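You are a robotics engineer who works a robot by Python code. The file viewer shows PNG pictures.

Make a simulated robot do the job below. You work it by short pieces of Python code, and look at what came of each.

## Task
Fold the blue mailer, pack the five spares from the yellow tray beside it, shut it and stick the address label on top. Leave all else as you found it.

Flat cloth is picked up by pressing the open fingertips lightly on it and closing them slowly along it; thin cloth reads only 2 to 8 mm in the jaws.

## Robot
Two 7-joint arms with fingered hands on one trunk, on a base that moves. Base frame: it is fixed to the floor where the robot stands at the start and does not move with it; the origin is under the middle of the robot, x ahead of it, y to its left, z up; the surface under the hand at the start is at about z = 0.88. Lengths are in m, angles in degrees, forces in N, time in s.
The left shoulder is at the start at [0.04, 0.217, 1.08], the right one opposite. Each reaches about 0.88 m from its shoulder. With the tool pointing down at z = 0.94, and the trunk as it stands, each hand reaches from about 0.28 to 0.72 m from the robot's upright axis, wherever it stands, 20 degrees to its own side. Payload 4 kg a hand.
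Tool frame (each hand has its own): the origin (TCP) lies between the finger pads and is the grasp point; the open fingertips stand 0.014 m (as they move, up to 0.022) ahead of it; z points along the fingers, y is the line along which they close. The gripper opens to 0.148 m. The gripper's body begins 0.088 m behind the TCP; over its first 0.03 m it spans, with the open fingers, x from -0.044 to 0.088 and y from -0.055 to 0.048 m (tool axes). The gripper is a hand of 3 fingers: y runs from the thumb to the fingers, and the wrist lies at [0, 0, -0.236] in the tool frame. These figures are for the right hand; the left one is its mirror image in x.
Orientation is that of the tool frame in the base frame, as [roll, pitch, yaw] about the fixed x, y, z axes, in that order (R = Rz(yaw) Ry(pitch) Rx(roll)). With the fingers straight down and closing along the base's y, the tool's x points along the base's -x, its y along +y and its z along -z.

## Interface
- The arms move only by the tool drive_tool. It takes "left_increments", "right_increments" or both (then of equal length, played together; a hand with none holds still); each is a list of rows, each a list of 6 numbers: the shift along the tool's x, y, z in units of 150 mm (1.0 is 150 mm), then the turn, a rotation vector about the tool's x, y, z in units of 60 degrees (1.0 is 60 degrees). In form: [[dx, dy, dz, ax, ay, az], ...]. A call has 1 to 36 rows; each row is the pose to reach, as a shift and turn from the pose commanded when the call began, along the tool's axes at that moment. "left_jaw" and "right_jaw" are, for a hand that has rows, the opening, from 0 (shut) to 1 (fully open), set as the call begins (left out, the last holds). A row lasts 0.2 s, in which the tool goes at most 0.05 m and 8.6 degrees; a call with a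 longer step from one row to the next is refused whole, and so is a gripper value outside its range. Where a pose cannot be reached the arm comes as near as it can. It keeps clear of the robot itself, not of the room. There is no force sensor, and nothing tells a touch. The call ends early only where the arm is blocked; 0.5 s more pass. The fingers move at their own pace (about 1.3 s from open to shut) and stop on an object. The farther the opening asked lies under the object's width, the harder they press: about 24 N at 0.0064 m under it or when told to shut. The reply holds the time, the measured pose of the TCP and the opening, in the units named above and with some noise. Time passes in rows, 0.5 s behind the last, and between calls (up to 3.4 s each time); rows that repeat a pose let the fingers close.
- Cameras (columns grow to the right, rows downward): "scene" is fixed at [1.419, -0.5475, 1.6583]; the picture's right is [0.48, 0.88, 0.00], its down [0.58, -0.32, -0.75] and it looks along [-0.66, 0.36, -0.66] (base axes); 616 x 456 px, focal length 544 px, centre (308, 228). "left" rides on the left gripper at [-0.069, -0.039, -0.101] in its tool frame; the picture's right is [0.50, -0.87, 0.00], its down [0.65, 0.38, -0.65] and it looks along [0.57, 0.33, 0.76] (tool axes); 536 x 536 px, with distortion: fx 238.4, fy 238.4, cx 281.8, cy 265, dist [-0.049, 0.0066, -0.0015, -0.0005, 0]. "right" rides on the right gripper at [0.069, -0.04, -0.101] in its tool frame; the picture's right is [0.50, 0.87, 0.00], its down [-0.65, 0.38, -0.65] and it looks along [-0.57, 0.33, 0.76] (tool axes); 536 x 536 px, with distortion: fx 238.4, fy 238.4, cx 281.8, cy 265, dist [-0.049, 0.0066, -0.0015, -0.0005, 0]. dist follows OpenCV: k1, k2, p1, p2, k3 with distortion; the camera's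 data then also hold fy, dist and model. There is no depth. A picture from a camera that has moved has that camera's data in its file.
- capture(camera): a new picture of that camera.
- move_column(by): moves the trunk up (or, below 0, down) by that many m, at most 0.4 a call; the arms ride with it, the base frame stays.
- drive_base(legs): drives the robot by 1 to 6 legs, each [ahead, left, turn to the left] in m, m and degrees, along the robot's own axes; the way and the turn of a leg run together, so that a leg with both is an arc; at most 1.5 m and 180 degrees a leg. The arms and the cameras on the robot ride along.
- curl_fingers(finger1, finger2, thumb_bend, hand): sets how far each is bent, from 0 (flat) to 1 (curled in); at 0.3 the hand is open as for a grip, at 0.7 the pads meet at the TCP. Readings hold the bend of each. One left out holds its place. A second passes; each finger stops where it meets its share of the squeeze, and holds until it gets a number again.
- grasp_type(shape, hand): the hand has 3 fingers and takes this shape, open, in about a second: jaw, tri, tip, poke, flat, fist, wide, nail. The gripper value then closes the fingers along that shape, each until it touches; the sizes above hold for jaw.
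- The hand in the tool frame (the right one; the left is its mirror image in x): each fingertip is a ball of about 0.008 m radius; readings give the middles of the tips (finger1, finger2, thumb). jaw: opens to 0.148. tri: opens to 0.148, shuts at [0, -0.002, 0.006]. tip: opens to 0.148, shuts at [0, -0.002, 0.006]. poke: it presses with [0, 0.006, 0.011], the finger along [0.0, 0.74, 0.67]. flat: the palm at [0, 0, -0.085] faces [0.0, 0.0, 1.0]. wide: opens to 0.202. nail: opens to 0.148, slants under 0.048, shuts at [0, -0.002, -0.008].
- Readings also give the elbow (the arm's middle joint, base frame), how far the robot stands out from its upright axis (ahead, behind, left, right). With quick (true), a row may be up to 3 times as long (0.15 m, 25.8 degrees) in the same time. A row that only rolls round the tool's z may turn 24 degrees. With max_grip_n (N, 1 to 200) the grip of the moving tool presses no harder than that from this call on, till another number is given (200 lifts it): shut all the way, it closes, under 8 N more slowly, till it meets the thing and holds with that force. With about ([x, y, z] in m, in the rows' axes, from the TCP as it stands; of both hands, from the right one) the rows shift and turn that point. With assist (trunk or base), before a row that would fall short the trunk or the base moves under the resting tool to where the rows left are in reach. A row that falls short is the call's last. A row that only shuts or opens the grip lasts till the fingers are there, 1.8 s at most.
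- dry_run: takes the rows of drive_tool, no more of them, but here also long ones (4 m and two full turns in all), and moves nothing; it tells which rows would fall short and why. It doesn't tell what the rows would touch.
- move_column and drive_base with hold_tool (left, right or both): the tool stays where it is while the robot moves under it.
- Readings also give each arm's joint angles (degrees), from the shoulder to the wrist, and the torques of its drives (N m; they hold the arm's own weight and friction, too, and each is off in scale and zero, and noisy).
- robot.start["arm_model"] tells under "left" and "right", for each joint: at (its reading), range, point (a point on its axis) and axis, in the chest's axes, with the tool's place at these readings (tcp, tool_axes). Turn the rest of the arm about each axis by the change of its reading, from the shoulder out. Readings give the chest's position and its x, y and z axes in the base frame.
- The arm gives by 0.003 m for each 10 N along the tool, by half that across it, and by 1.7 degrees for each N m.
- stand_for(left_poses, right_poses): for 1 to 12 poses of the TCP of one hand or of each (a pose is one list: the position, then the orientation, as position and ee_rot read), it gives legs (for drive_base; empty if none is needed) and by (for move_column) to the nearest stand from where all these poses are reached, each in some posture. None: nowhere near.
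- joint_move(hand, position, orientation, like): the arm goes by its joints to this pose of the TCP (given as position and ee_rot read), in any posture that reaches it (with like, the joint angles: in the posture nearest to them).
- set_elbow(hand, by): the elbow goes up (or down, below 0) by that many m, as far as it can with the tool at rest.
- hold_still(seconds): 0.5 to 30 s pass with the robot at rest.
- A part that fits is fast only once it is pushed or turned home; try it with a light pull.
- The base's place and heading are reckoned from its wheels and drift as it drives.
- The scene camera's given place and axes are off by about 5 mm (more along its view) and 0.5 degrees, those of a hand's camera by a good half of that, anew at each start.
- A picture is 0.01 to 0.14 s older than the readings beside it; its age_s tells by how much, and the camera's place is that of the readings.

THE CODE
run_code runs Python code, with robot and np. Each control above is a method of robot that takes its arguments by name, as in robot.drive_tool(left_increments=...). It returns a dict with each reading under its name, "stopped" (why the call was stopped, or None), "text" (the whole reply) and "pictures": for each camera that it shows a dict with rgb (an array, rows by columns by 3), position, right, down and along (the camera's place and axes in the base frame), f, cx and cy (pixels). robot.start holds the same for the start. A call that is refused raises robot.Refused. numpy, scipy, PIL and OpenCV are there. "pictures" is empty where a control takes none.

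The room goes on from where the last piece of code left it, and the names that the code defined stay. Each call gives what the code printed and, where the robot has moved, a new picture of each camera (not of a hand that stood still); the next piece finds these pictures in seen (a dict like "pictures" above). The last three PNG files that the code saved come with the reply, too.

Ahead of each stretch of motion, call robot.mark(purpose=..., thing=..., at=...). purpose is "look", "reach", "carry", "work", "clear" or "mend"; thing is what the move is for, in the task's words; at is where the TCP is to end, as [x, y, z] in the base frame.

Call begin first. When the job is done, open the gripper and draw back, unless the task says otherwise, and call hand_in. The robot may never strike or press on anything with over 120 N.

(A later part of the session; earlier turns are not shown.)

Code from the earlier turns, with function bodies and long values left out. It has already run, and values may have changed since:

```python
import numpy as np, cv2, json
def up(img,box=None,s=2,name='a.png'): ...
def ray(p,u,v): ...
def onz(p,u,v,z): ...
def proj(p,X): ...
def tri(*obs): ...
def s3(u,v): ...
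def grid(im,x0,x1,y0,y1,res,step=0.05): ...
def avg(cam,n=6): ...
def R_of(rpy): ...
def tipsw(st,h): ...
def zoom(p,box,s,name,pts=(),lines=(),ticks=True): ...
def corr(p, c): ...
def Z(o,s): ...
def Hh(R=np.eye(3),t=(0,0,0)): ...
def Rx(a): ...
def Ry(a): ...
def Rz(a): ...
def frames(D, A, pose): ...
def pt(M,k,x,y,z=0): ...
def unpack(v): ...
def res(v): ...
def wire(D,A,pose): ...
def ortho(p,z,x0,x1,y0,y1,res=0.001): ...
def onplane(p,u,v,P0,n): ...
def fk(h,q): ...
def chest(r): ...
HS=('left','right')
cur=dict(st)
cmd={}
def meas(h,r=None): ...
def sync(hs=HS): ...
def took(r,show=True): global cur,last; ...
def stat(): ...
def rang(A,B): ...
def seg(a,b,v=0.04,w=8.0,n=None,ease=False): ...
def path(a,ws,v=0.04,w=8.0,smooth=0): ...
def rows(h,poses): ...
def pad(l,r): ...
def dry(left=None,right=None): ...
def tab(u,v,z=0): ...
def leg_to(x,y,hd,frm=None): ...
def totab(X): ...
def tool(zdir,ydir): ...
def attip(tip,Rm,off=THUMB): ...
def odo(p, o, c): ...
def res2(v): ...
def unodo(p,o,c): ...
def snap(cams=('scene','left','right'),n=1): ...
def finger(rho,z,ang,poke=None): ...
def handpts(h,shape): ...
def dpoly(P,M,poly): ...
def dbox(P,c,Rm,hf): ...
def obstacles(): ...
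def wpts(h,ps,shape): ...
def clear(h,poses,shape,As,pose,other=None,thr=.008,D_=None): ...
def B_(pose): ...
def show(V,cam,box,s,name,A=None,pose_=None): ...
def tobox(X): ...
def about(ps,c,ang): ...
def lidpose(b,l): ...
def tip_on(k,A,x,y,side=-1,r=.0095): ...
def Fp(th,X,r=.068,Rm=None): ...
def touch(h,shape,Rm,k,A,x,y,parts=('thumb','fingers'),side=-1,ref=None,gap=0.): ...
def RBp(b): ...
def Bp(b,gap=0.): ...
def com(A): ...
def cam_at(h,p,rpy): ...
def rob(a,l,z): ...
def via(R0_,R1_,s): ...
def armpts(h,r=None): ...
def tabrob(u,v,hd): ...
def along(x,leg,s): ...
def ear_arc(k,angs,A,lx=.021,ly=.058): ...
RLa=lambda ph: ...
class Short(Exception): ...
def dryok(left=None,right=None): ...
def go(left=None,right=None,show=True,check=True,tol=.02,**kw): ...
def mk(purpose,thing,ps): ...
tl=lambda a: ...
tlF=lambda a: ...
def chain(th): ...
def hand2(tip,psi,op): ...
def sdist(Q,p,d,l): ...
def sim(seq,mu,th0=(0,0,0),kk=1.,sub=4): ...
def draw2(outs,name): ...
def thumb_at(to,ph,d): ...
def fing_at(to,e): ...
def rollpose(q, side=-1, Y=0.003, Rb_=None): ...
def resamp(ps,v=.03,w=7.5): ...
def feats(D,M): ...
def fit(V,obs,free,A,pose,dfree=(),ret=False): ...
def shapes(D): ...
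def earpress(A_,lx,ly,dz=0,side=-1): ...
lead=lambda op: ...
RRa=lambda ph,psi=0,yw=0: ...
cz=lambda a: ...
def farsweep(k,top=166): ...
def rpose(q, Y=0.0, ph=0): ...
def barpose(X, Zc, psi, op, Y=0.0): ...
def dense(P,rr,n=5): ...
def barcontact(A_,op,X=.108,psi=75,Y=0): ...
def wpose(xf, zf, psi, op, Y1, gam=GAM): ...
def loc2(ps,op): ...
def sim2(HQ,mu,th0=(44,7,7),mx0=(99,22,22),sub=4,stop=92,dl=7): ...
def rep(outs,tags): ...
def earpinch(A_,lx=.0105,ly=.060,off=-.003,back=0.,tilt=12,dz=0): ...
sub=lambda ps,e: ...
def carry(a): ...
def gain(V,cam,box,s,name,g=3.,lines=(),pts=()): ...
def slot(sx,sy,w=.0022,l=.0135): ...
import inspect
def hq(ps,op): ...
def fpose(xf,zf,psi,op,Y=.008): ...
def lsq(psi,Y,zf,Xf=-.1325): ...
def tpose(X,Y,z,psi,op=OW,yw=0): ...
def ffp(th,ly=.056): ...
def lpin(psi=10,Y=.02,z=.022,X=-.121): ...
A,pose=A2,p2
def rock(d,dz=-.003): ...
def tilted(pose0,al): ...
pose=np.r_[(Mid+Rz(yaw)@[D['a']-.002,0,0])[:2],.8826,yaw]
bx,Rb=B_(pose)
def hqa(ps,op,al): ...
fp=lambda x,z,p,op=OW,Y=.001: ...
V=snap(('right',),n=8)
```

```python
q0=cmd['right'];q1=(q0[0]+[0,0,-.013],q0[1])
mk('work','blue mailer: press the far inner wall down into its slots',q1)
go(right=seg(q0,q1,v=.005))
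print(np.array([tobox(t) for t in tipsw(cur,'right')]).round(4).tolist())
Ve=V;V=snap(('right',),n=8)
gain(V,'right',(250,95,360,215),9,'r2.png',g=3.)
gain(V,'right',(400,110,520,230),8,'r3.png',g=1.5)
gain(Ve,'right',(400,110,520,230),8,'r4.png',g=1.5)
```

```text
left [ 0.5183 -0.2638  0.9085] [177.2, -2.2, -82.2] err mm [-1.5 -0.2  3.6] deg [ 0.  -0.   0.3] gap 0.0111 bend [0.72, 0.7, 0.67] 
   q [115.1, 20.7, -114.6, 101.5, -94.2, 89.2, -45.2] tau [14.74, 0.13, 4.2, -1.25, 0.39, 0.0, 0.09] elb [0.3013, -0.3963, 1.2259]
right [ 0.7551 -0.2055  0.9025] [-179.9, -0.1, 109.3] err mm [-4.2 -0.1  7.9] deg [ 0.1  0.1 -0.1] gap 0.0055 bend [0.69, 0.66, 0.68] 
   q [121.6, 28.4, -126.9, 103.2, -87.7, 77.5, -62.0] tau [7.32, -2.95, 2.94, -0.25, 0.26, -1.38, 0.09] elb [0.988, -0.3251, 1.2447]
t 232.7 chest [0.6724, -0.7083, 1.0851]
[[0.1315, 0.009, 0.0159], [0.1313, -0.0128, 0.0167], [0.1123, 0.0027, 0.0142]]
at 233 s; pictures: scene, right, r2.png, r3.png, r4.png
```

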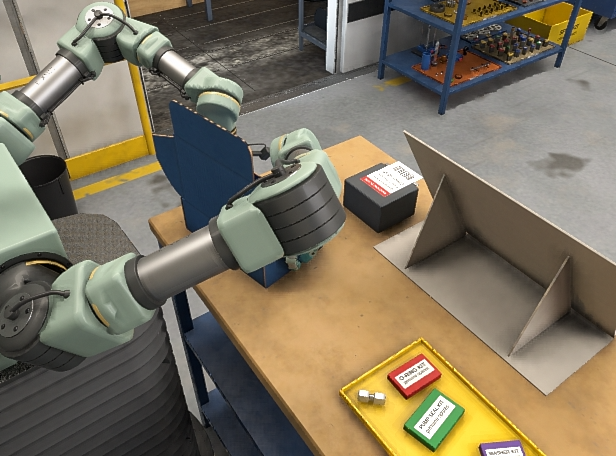

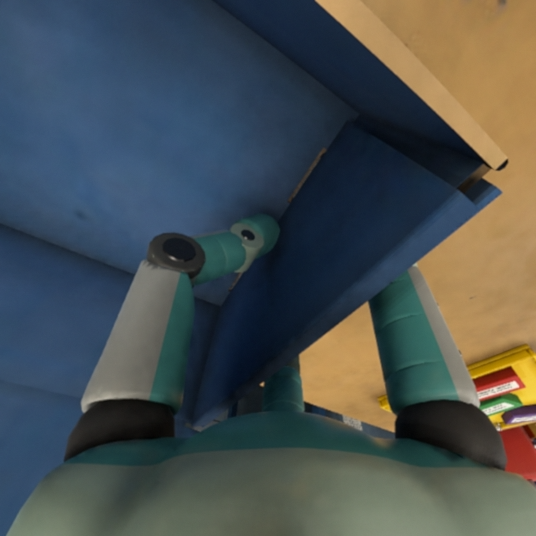

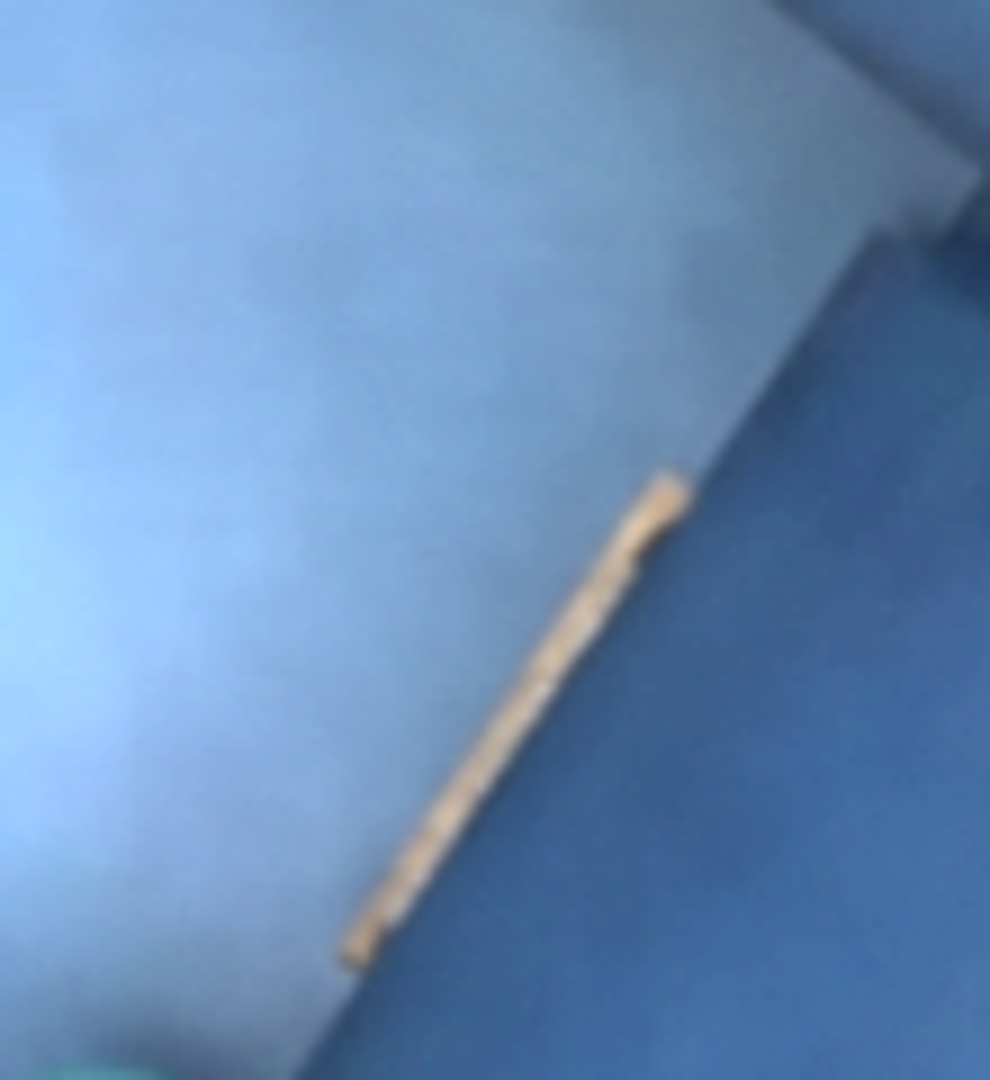

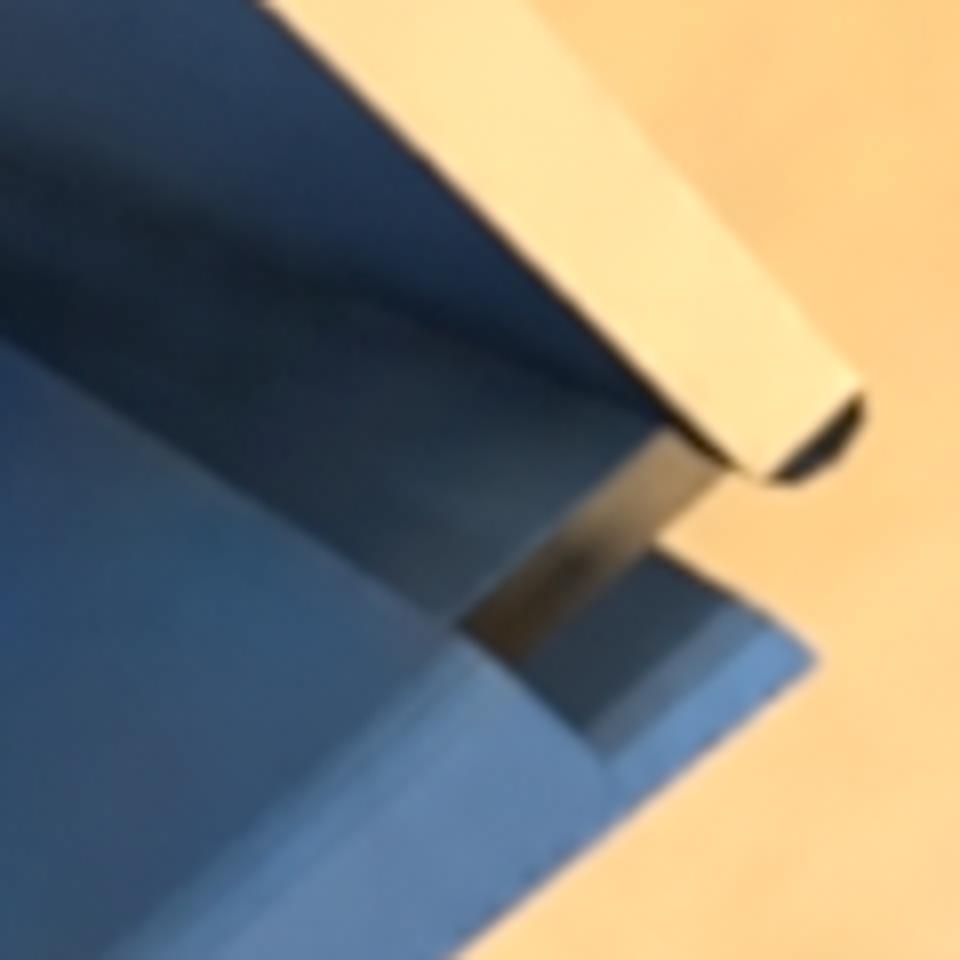

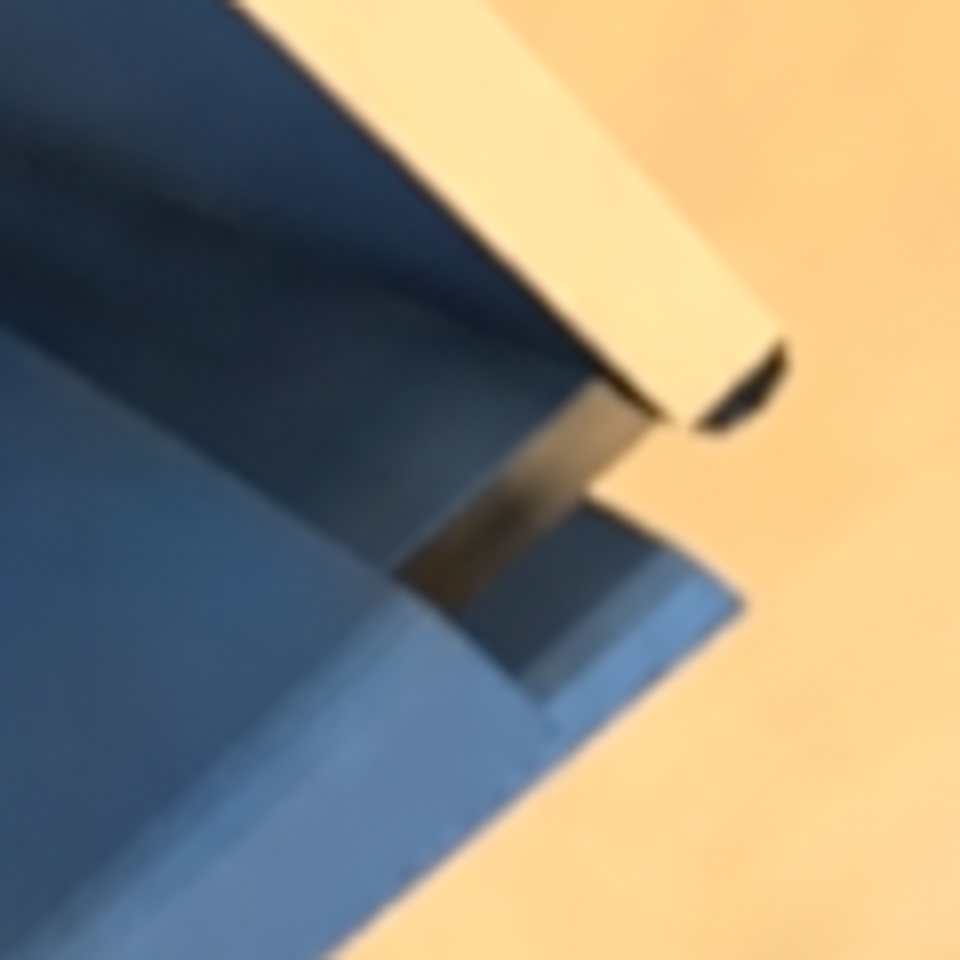

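```python
def ang2(cam,u,v):
    d=ray(cam,u,v);d=d[1] if isinstance(d,tuple) else d;d=Rb.T@d;return np.degrees(np.arctan2(-d[2],d[0]))
c=V['right'];print(tobox(c['position']))
z8=Z((400,110),8)
for n,p in dict(inner_face_end=(440,632),inner_bend=(462,632),spine_in=(500,660),spine_out=(600,765),outer=(818,660),sil2=(450,958),ear_top_in=(668,428),ear_top_out=(728,468),Ftop_in=(760,482),Ftop_out=(862,390)).items(): print(n,round(ang2(c,*z8(*p)),2))
z9=Z((250,95),9)
for n,p in dict(slot_front=(660,472),slot_front2=(337,950),wall_edge=(692,495),wall_corner=(872,232),stripe=(630,570)).items(): print(n,round(ang2(c,*z9(*p)),2))
gain(V,'right',(330,150,520,340),6,'r.png',g=2.5)
```

```text
[0.0873 0.0676 0.1219]
inner_face_end 49.03
inner_bend 48.67
spine_in 47.6
spine_out 44.3
outer 42.95
sil2 43.17
ear_top_in 48.82
ear_top_out 47.3
Ftop_in 46.61
Ftop_out 46.59
slot_front 75.23
slot_front2 75.56
wall_edge 74.29
wall_corner 74.17
stripe 74.55
at 233 s; pictures: r.png
```

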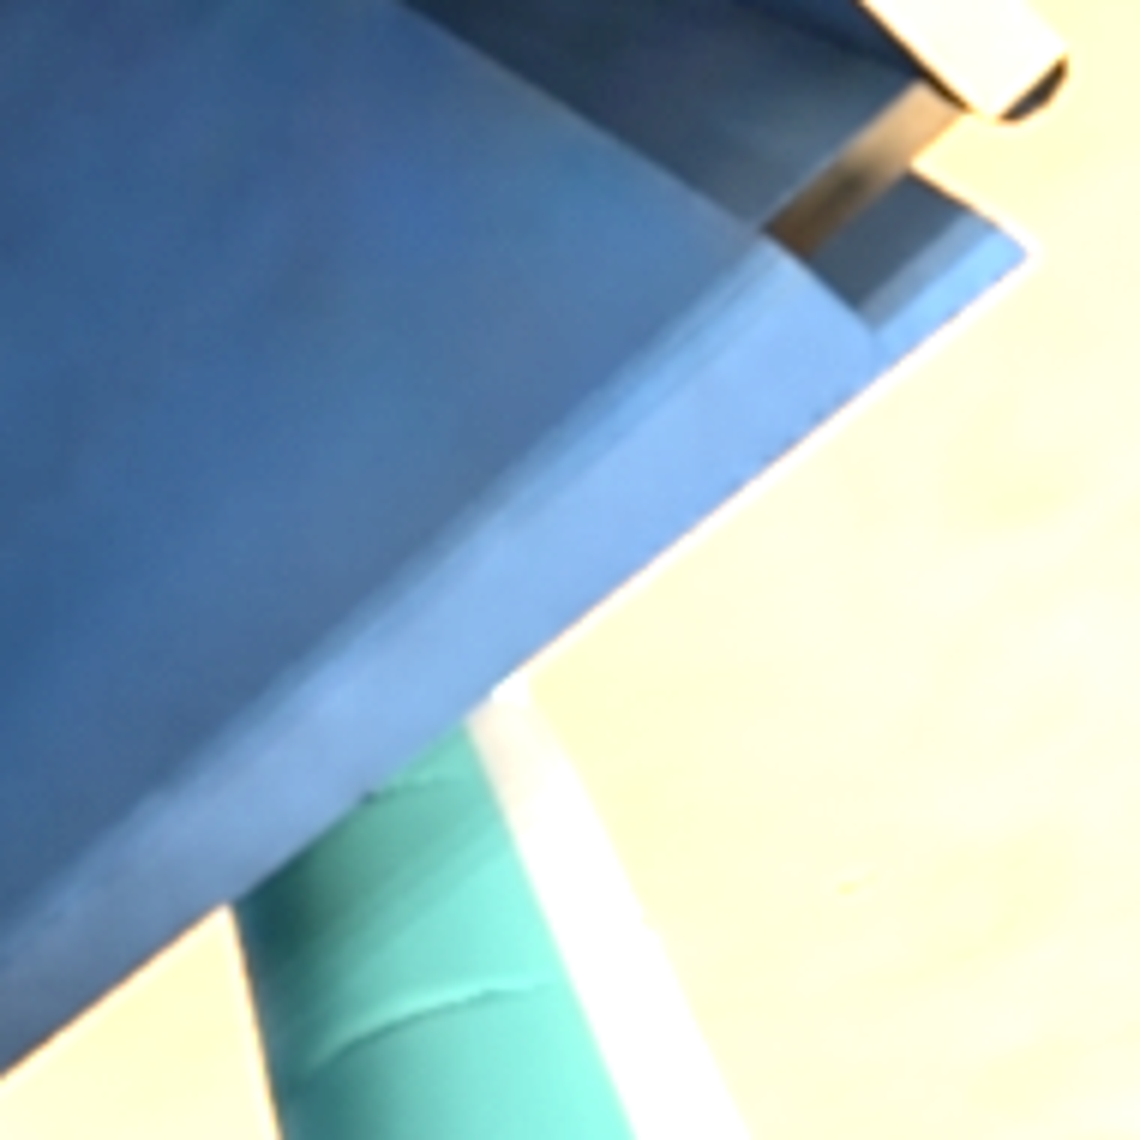

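```python
q2=(q0[0]+[0,0,.002],q0[1])
mk('clear','blue mailer: loosen the grip on the far wall',q2)
go(right=seg(cmd['right'],q2,n=2),right_jaw=.22)
print(np.array([tobox(t) for t in tipsw(cur,'right')]).round(4).tolist())
Vf=V;V=snap(('right',),n=8)
gain(V,'right',(250,95,360,215),9,'r2.png',g=3.)
gain(V,'right',(390,90,510,210),8,'r3.png',g=1.5)
```

```text
left [ 0.5182 -0.2637  0.9084] [177.2, -2.3, -82.2] err mm [-1.6 -0.1  3.5] deg [0.  0.1 0.3] gap 0.0112 bend [0.72, 0.7, 0.67] 
   q [115.2, 20.7, -114.6, 101.7, -94.1, 89.3, -45.1] tau [14.95, 0.48, 4.34, -1.59, -0.05, -0.25, 0.1] elb [0.2999, -0.3996, 1.2198]
right [ 0.7557 -0.2063  0.9105] [-179.9, 0.0, 109.3] err mm [-3.6 -0.9  0.9] deg [ 0.1 -0.  -0.1] gap 0.0356 bend [0.62, 0.58, 0.62] 
   q [122.3, 28.5, -126.6, 103.2, -87.1, 78.5, -62.6] tau [12.41, -0.56, 6.52, -1.74, 0.16, -0.01, 0.02] elb [0.9917, -0.3271, 1.2463]
t 233.7 chest [0.6716, -0.7065, 1.0849]
[[0.1368, 0.0219, 0.0227], [0.1391, -0.0243, 0.0226], [0.0994, 0.0015, 0.0218]]
at 234 s; pictures: scene, right, r2.png, r3.png
```

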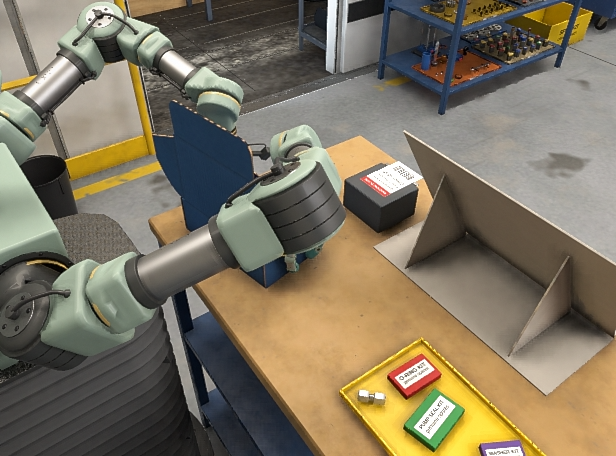

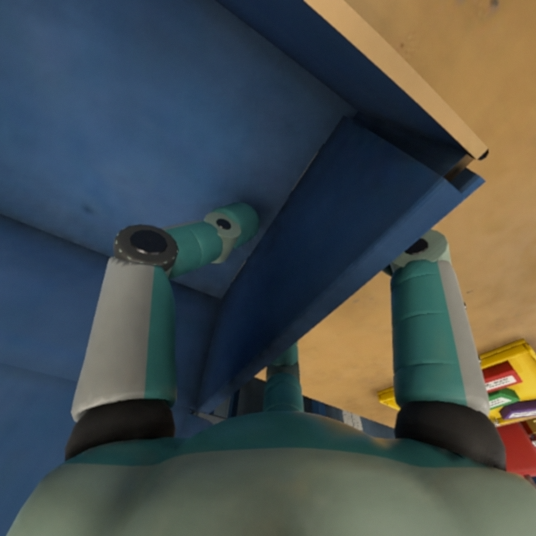

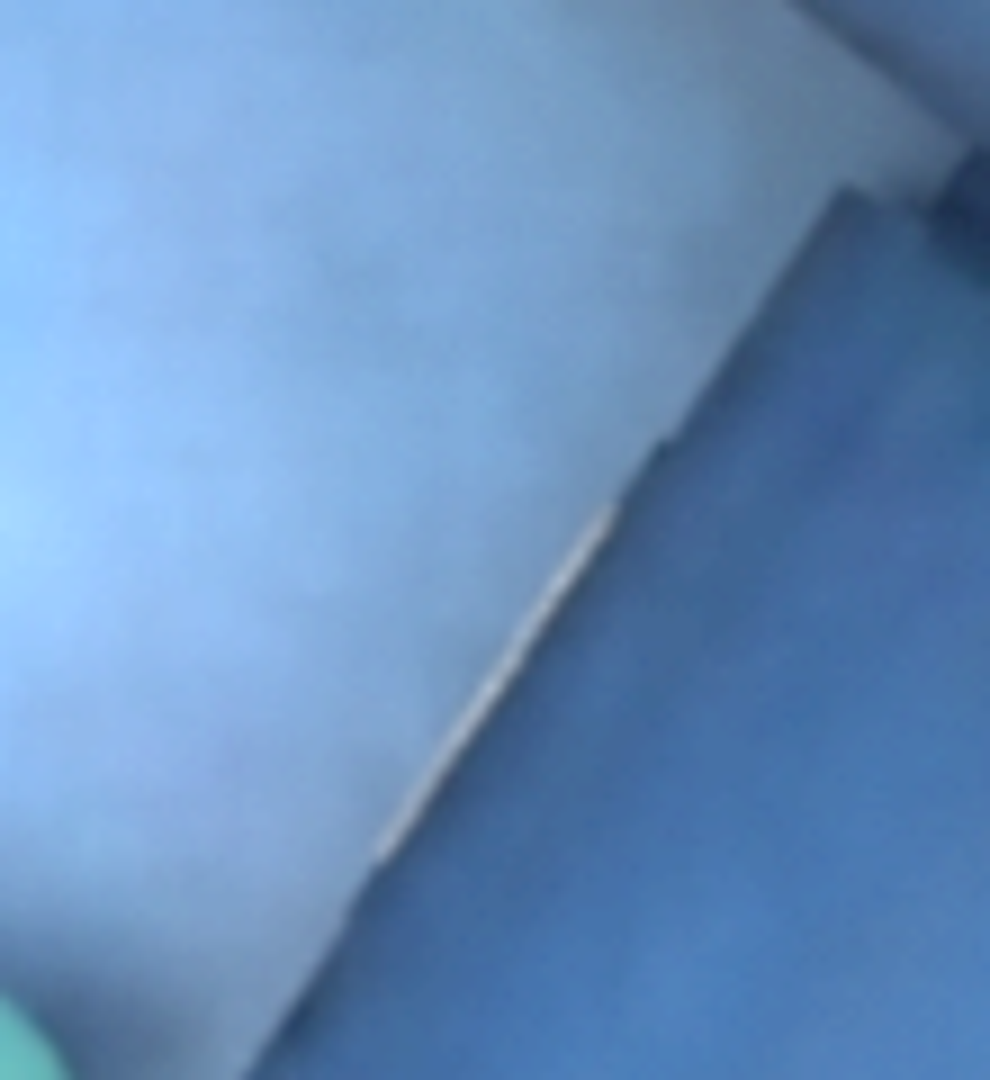

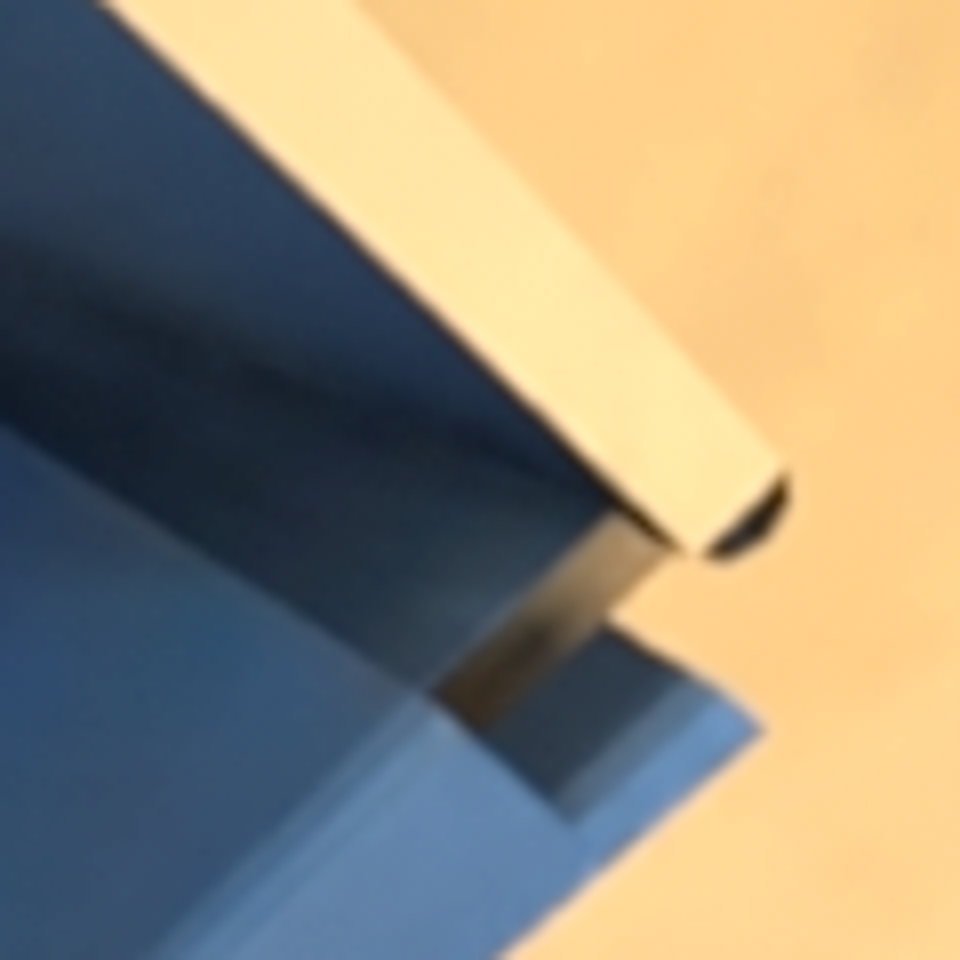

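```python
OPp=.22;rho=.008+.074*OPp;FT=np.array([0,rho/2,.006])
tl=np.array([tobox(t) for t in tipsw(cur,'left')]);cN=(tl[:2,0].mean()+tl[2,0])/2;print(tl,cN)
offR=Rb@[.0035,0,0];offL=np.array([.0005,0,0])
RR=Rb@tool((0,0,-1),(1,0,0));RL=Rb@tool((0,0,-1),(-1,0,0))
fr=lambda X,z,Y=.004:(attip(bx(X,Y,z),RR,FT)[0]+offR,RR)
fl=lambda X,z,Y=.012:(attip(bx(X,Y,z),RL,FT)[0]+offL,RL)
XR,XL=.1208,cN+.0025
Rw=[cmd['right'],fr(.140,.05),fr(.140,.095),fr(.134,.108),fr(XR+.002,.109),(*fr(XR,.098),.011),(*fr(XR,.079),.007)]
l0=cmd['left'];l1=(l0[0]+Rb@[-.001,0,.006],l0[1])
Lw=[l0,(*l1,.006),(fl(cN-.019,.05,.02)[0],via(l0[1],RL,.5)),fl(cN-.018,.095),fl(cN-.012,.108),fl(XL-.002,.109),(*fl(XL,.098),.011),(*fl(XL,.079),.007)]
R1=resamp(Rw,v=.03);L1=resamp(Lw,v=.03);R1=[cmd['right']]*(len(L1)-len(R1))+R1;print(len(R1),len(L1))
clear('right',R1,OPp,A,pose,thr=.002);clear('left',L1,OPp,A,pose,thr=.002)
mk('work','blue mailer: press the tops of both inner walls down',R1[-1])
go(left=L1,right=R1,left_jaw=OPp)
for h in HS: print(h,np.array([tobox(t) for t in tipsw(cur,h)]).round(4))
Vg=V;V=snap(n=6)
gain(V,'right',(0,0,536,536),2,'r.png',g=2.);gain(V,'left',(0,0,536,536),2,'l.png',g=2.)
```

```text
[[-0.1273  0.0261  0.0242]
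 [-0.1277  0.0157  0.0259]
 [-0.1095  0.0232  0.0206]] -0.11850806020069021
9 9
   right ('thumb', 'iF') min -3.6 mm at 2 rows 0 - 2
   right ('fingers', 'oF') min -9.5 mm at 8 rows 6 - 8
   right ('fingers', 'sF') min -8.7 mm at 7 rows 6 - 8
   right ('fingers', 'FF') min -5.4 mm at 8 rows 7 - 8
   right ('fingers', 'iF') min -1.2 mm at 8 rows 7 - 8
   right ('fingers', 'BF') min -1.1 mm at 8 rows 8 - 8
   left ('fingers', 'FN') min -5.8 mm at 0 rows 0 - 8
   left ('fingers', 'oN') min -9.2 mm at 0 rows 0 - 8
   left ('fingers', 'sN') min -9.0 mm at 7 rows 0 - 8
   left ('fingers', 'iN') min -9.5 mm at 8 rows 0 - 8
left [ 0.5397 -0.2718  0.9719] [179.7, 0.3, -71.2] err mm [ 2.1 -0.7  4.3] deg [-0.3 -0.3  0.4] gap 0.0311 bend [0.63, 0.63, 0.62] 
   q [120.8, 20.9, -109.9, 102.2, -91.2, 92.6, -34.2] tau [14.54, 2.88, 2.55, -2.21, -0.27, 0.81, 0.08] elb [0.3048, -0.4148, 1.2576]
right [ 0.7408 -0.2077  0.9796] [179.9, -0.5, 109.2] err mm [-2.9 -0.1 12. ] deg [-0.1  0.5  0. ] gap 0.0336 bend [0.62, 0.62, 0.62] 
   q [128.7, 26.0, -124.3, 98.7, -82.3, 86.1, -68.6] tau [5.12, -3.02, 0.78, 0.51, 0.42, -0.79, 0.1] elb [0.9748, -0.3465, 1.2836]
t 236.2 chest [0.6748, -0.7078, 1.0847]
left [[-0.1101  0.0301  0.0845]
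 [-0.1096 -0.0095  0.0843]
 [-0.078   0.0105  0.0827]]
right [[ 0.121   0.0257  0.0926]
 [ 0.1208 -0.0156  0.0915]
 [ 0.0849  0.0052  0.0909]]
at 236 s; pictures: scene, right, left, r.png, l.png
```

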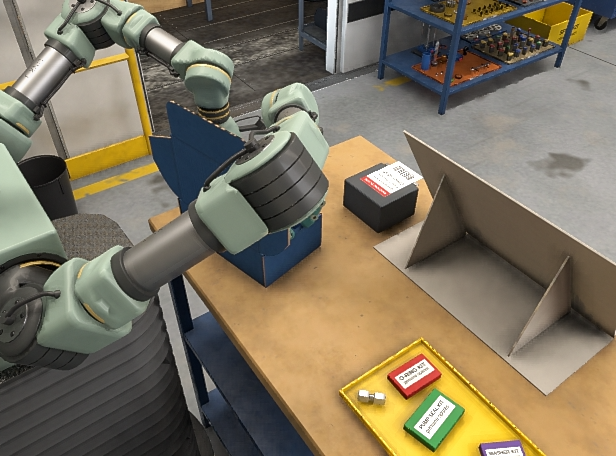

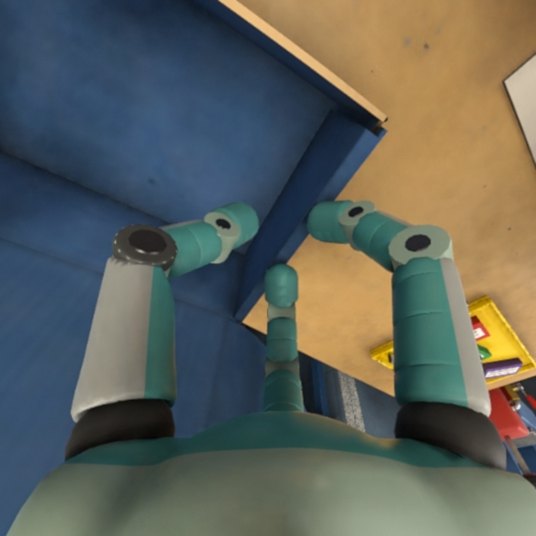

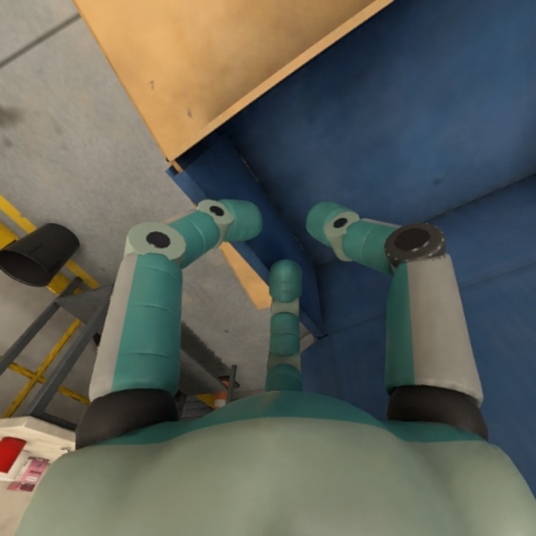

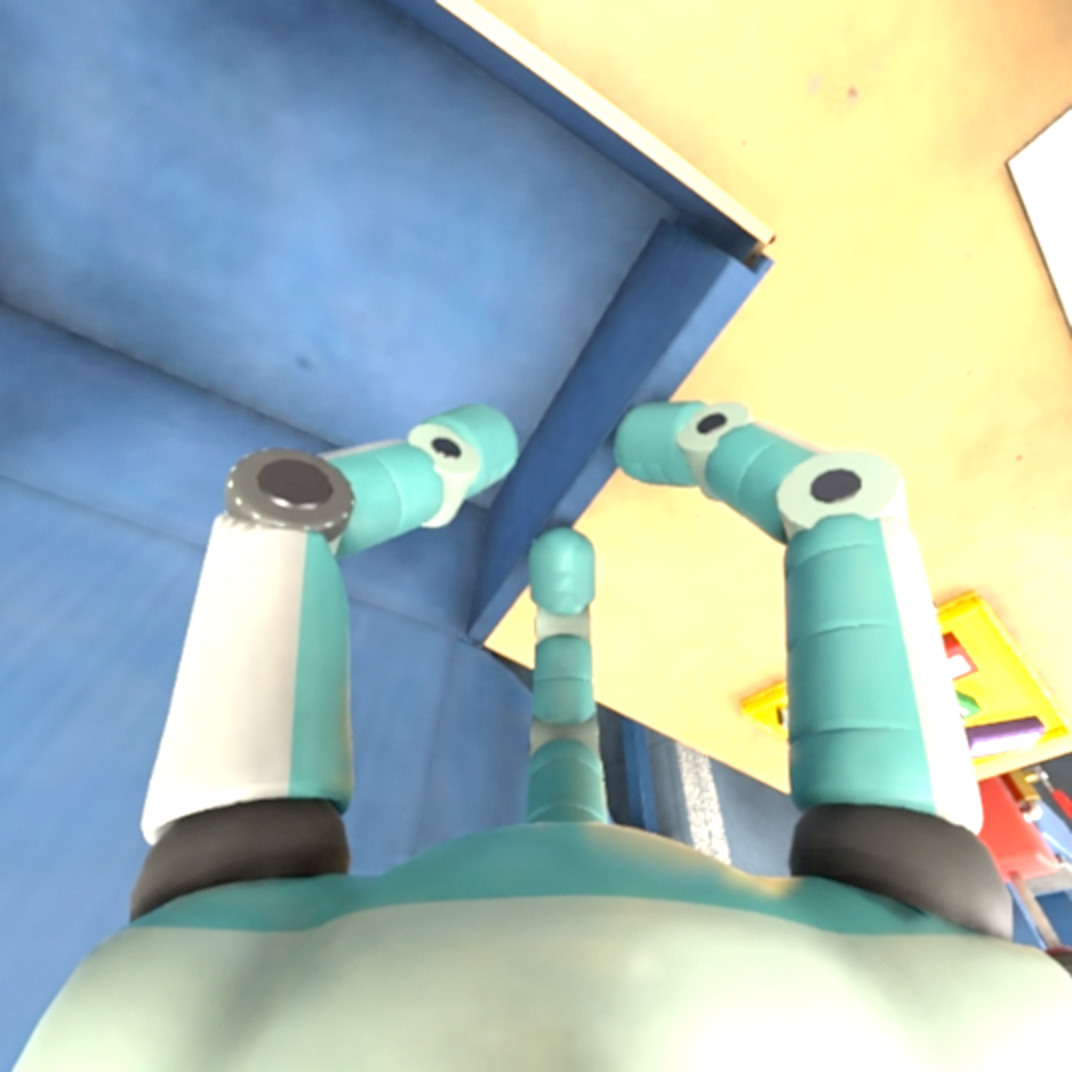

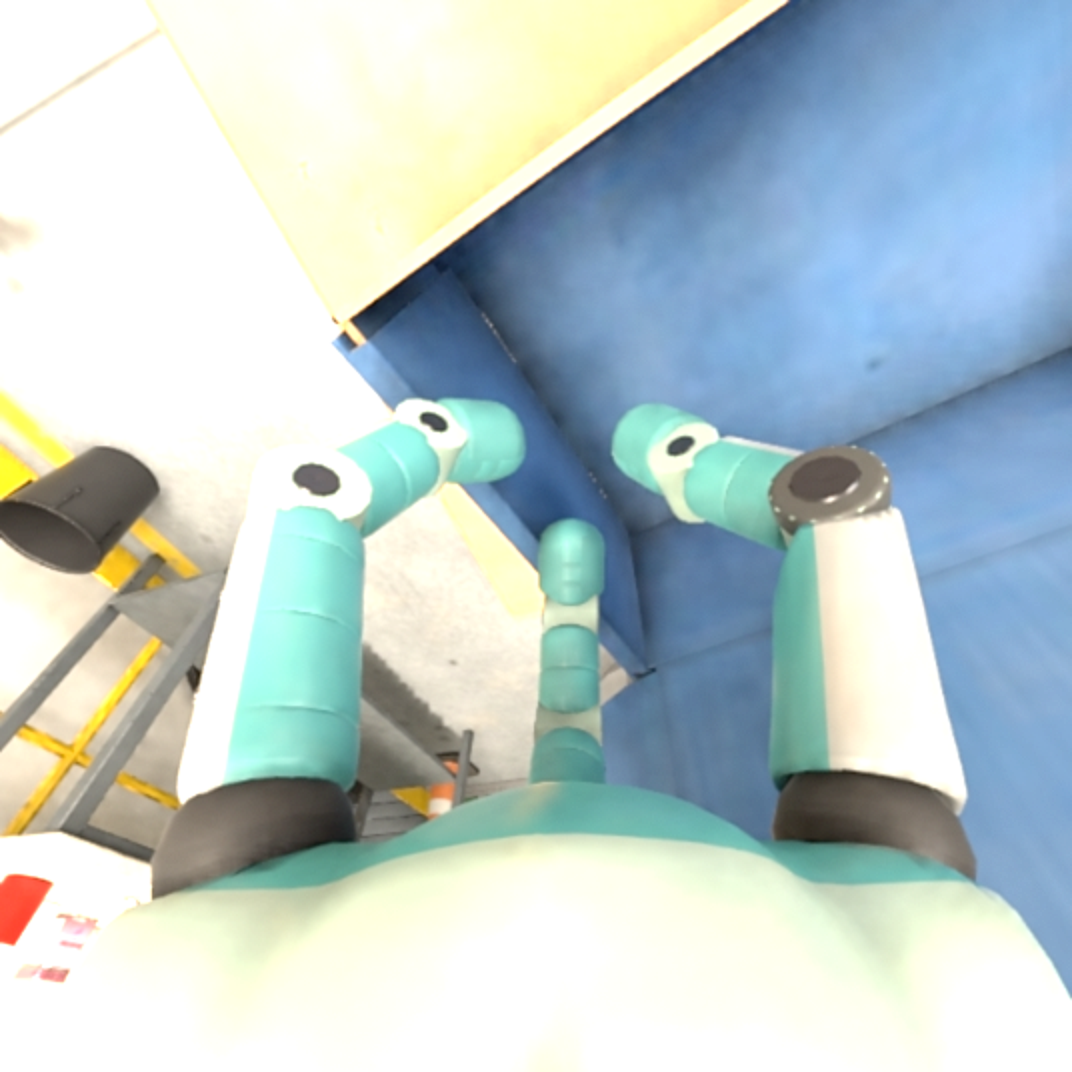

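```python
z6=gain(V,'left',(150,120,330,300),6,'l.png',g=2.2);gain(V,'right',(240,90,400,250),6,'r.png',g=3.)
c=V['left'];print(tobox(c['position']))
for n,p in dict(outer=(166.5,171),inner=(184,171),far_in=(323,335),slot=(241,157)).items():
    for z in(.0835,.086,0):print(n,z,tobox(onz(c,*p,pose[2]+z)).round(4))
c=V['right']
for n,p in dict(outer=(386.5,131),inner=(365,128)).items():
    for z in(.0835,):print(n,z,tobox(onz(c,*p,pose[2]+z)).round(4))
```

```text
[-0.0597  0.0766  0.1923]
outer 0.0835 [-0.1236  0.072   0.0835]
outer 0.086 [-0.1222  0.0721  0.086 ]
outer 0 [-0.1727  0.0685  0.    ]
inner 0.0835 [-0.1167  0.0678  0.0835]
inner 0.086 [-0.1154  0.068   0.086 ]
inner 0 [-0.1605  0.061   0.    ]
far_in 0.0835 [-0.1161 -0.0834  0.0835]
far_in 0.086 [-0.1148 -0.0797  0.086 ]
far_in 0 [-0.1593 -0.2061  0.    ]
slot 0.0835 [-0.0909  0.0593  0.0835]
slot 0.086 [-0.0901  0.0597  0.086 ]
slot 0 [-0.1148  0.046   0.    ]
outer 0.0835 [0.1233 0.0741 0.0835]
inner 0.0835 [0.1145 0.0702 0.0835]
at 236 s; pictures: l.png, r.png
```

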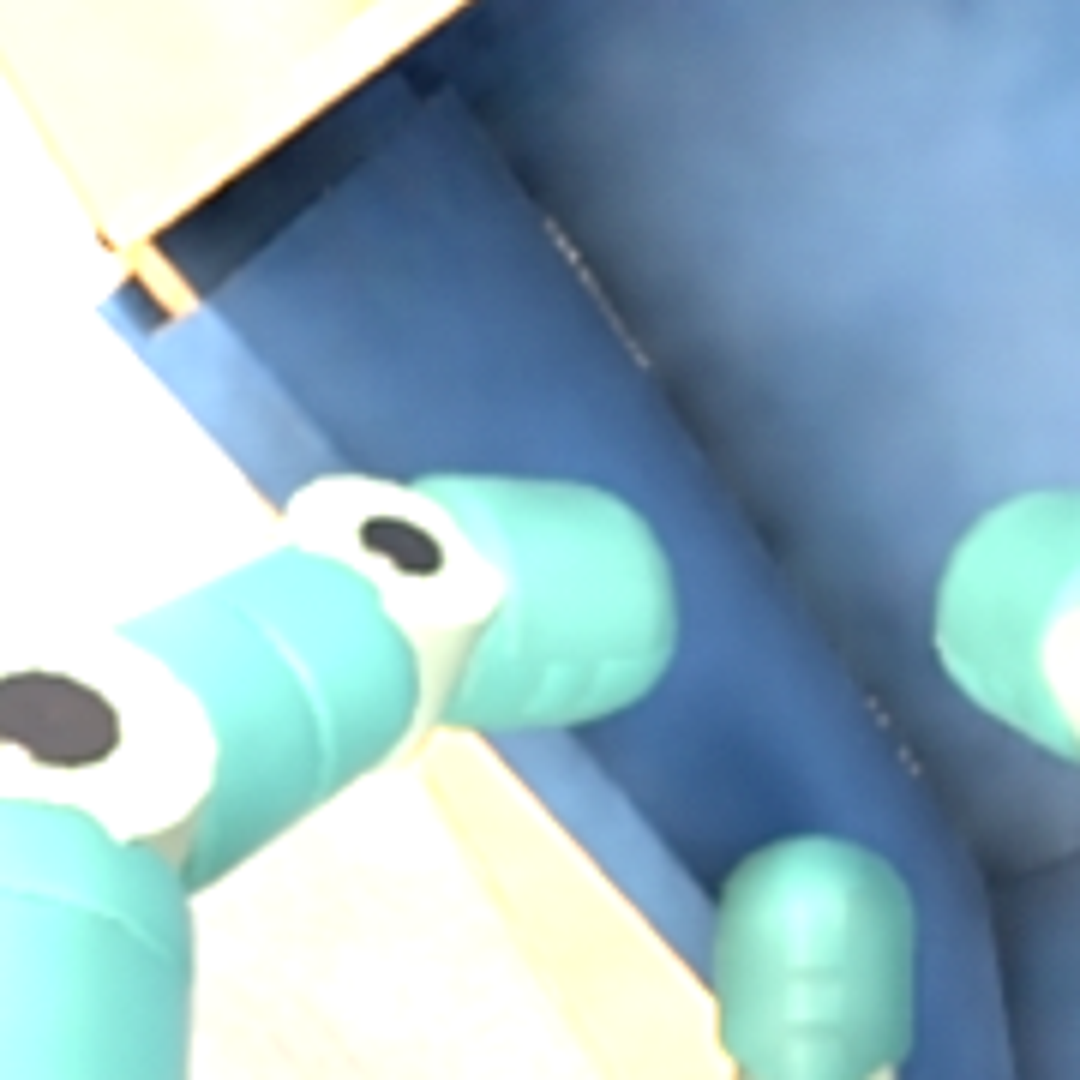

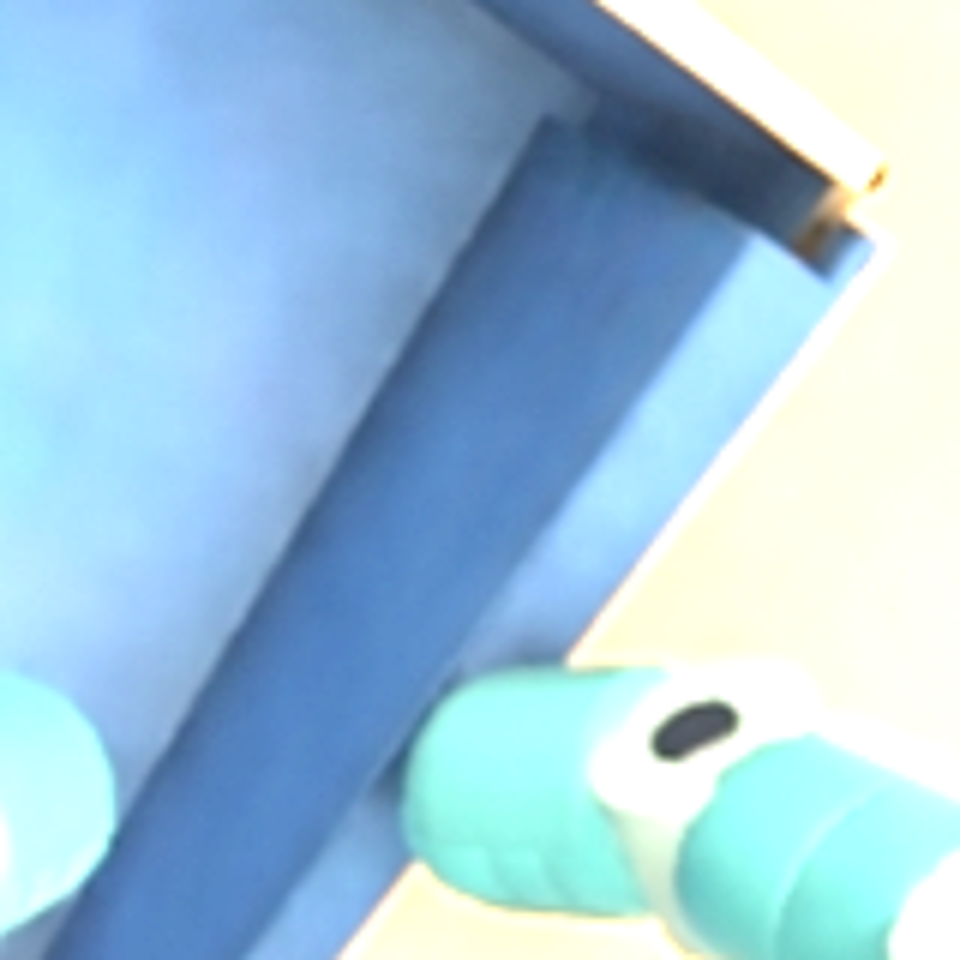

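```python
XL=-.1205
L1=resamp([cmd['left'],fl(-.1165,.099),(*fl(XL,.099),.01),(*fl(XL,.077),.008)],v=.02);print(len(L1))
mk('work','blue mailer: press the near inner wall home',L1[-1])
go(left=L1)
for h in HS: print(h,np.array([tobox(t) for t in tipsw(cur,h)]).round(4))
V=snap(n=6)
z6=gain(V,'left',(150,120,330,300),6,'l.png',g=2.2);show(V,'scene',(320,320,616,456),4,'s.png')
```

```text
5
left [ 0.5299 -0.275   0.98  ] [179.8, 0.3, -70.8] err mm [-3.5 -2.4 14.4] deg [-0.2 -0.3 -0. ] gap 0.0353 bend [0.6, 0.6, 0.62] 
   q [122.2, 21.7, -110.9, 102.0, -89.9, 92.9, -35.5] tau [3.17, -4.4, -0.69, 0.66, 0.12, -2.13, 0.11] elb [0.3009, -0.4241, 1.2633]
right [ 0.7378 -0.2083  0.9807] [179.6, -0.5, 109.3] err mm [-5.9 -0.7 13.1] deg [-0.4  0.5 -0.1] gap 0.0308 bend [0.61, 0.61, 0.62] 
   q [128.6, 25.7, -124.4, 98.3, -82.4, 86.2, -68.8] tau [4.78, -2.76, 0.09, 1.32, 0.5, -0.38, 0.04] elb [0.9766, -0.3465, 1.2816]
t 237.8 chest [0.6722, -0.7131, 1.0845]
left [[-0.1236  0.0337  0.0921]
 [-0.1264 -0.0129  0.0921]
 [-0.0883  0.0108  0.0908]]
right [[ 0.1191  0.0253  0.0927]
 [ 0.1191 -0.0156  0.0921]
 [ 0.0819  0.0055  0.0918]]
at 238 s; pictures: scene, left, l.png, s.png
```

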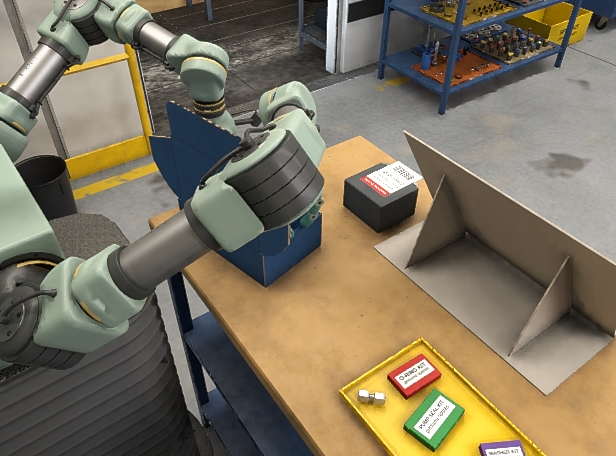

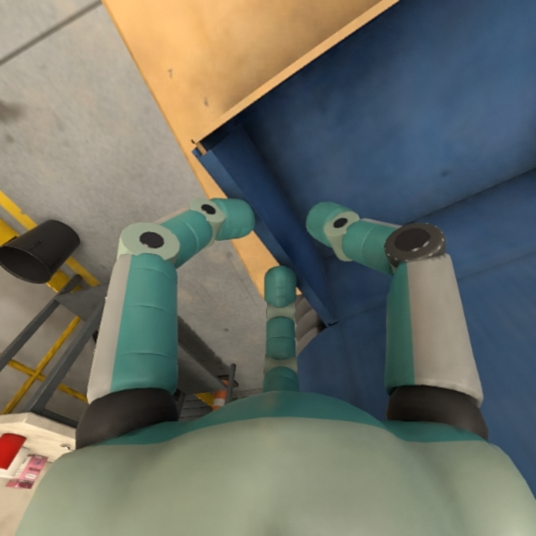

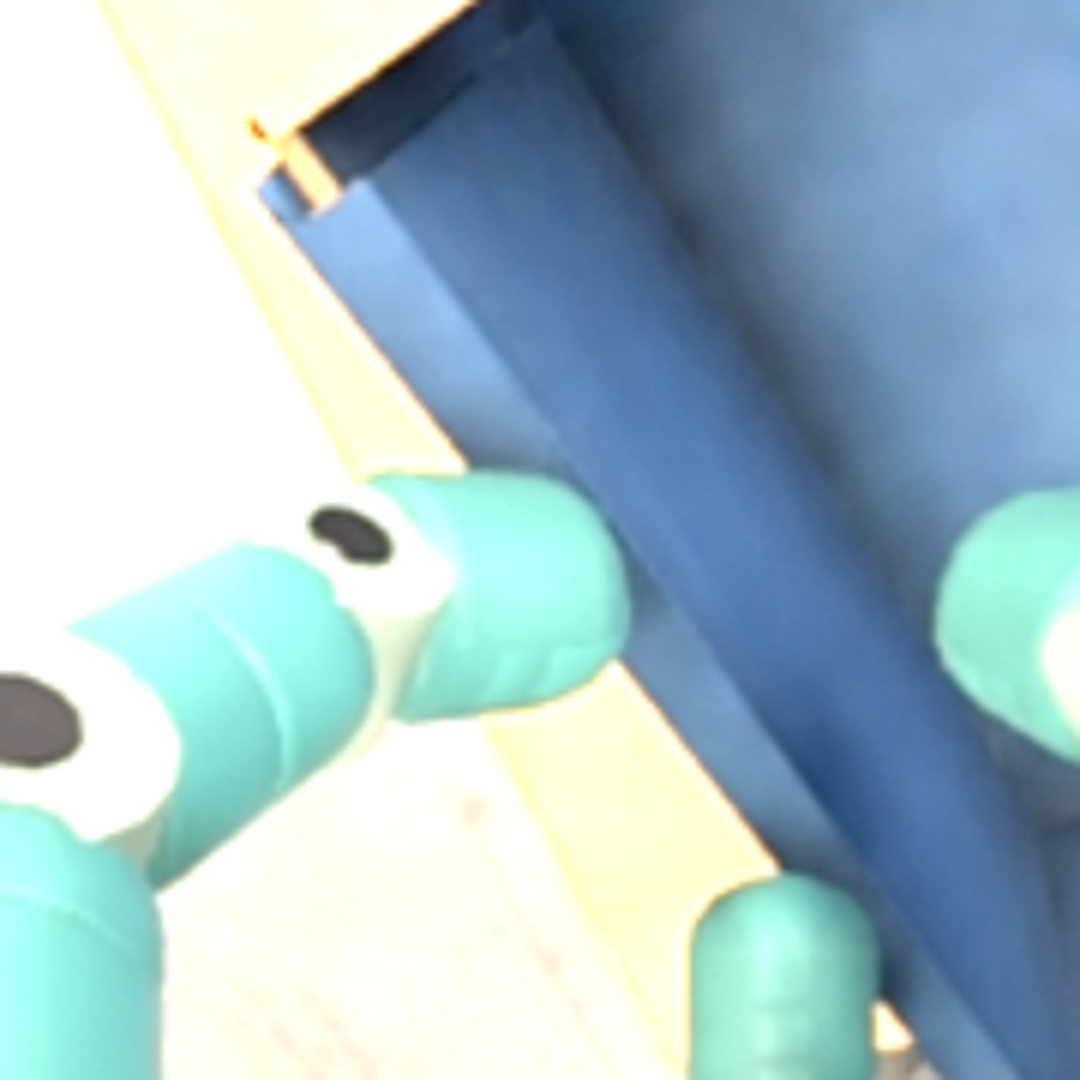

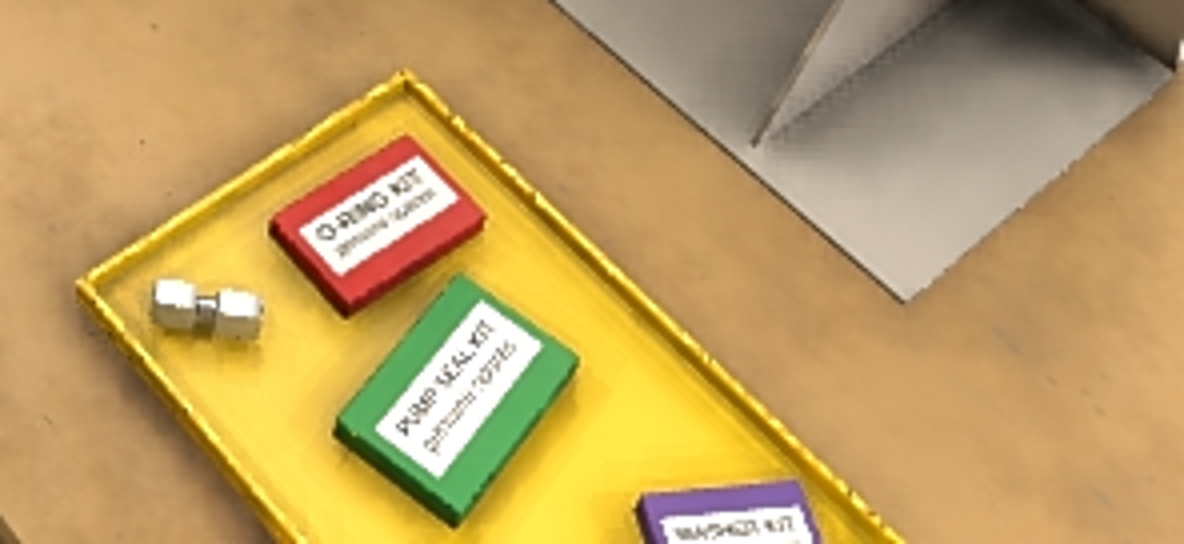

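```python
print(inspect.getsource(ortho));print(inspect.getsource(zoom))
V=snap(('scene',),n=10)
z1=show(V,'scene',(335,332,475,456),9,'s.png');z2=show(V,'scene',(440,400,560,456),9,'s2.png')
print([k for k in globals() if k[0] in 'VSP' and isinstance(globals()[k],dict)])
```

```text
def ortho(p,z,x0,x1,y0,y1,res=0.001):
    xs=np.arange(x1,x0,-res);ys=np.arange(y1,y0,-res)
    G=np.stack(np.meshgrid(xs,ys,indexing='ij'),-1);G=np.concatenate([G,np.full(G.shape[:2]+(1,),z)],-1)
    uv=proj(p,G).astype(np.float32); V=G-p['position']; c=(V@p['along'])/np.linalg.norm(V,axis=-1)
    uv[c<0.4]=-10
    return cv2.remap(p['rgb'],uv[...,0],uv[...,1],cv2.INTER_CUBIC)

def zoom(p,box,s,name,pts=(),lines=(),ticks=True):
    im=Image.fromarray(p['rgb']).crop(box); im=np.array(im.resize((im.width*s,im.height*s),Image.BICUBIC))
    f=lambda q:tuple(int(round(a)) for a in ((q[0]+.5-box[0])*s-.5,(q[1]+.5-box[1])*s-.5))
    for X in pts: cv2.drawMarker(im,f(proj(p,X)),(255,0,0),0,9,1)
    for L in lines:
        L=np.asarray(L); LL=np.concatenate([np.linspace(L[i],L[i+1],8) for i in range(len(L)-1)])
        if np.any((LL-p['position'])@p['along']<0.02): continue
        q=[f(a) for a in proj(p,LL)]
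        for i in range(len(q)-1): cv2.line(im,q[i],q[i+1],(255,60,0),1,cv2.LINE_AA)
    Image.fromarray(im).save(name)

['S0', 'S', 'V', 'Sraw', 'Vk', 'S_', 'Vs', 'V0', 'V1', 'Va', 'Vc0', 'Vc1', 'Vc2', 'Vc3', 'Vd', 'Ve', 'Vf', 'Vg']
at 238 s; pictures: s.png, s2.png
```

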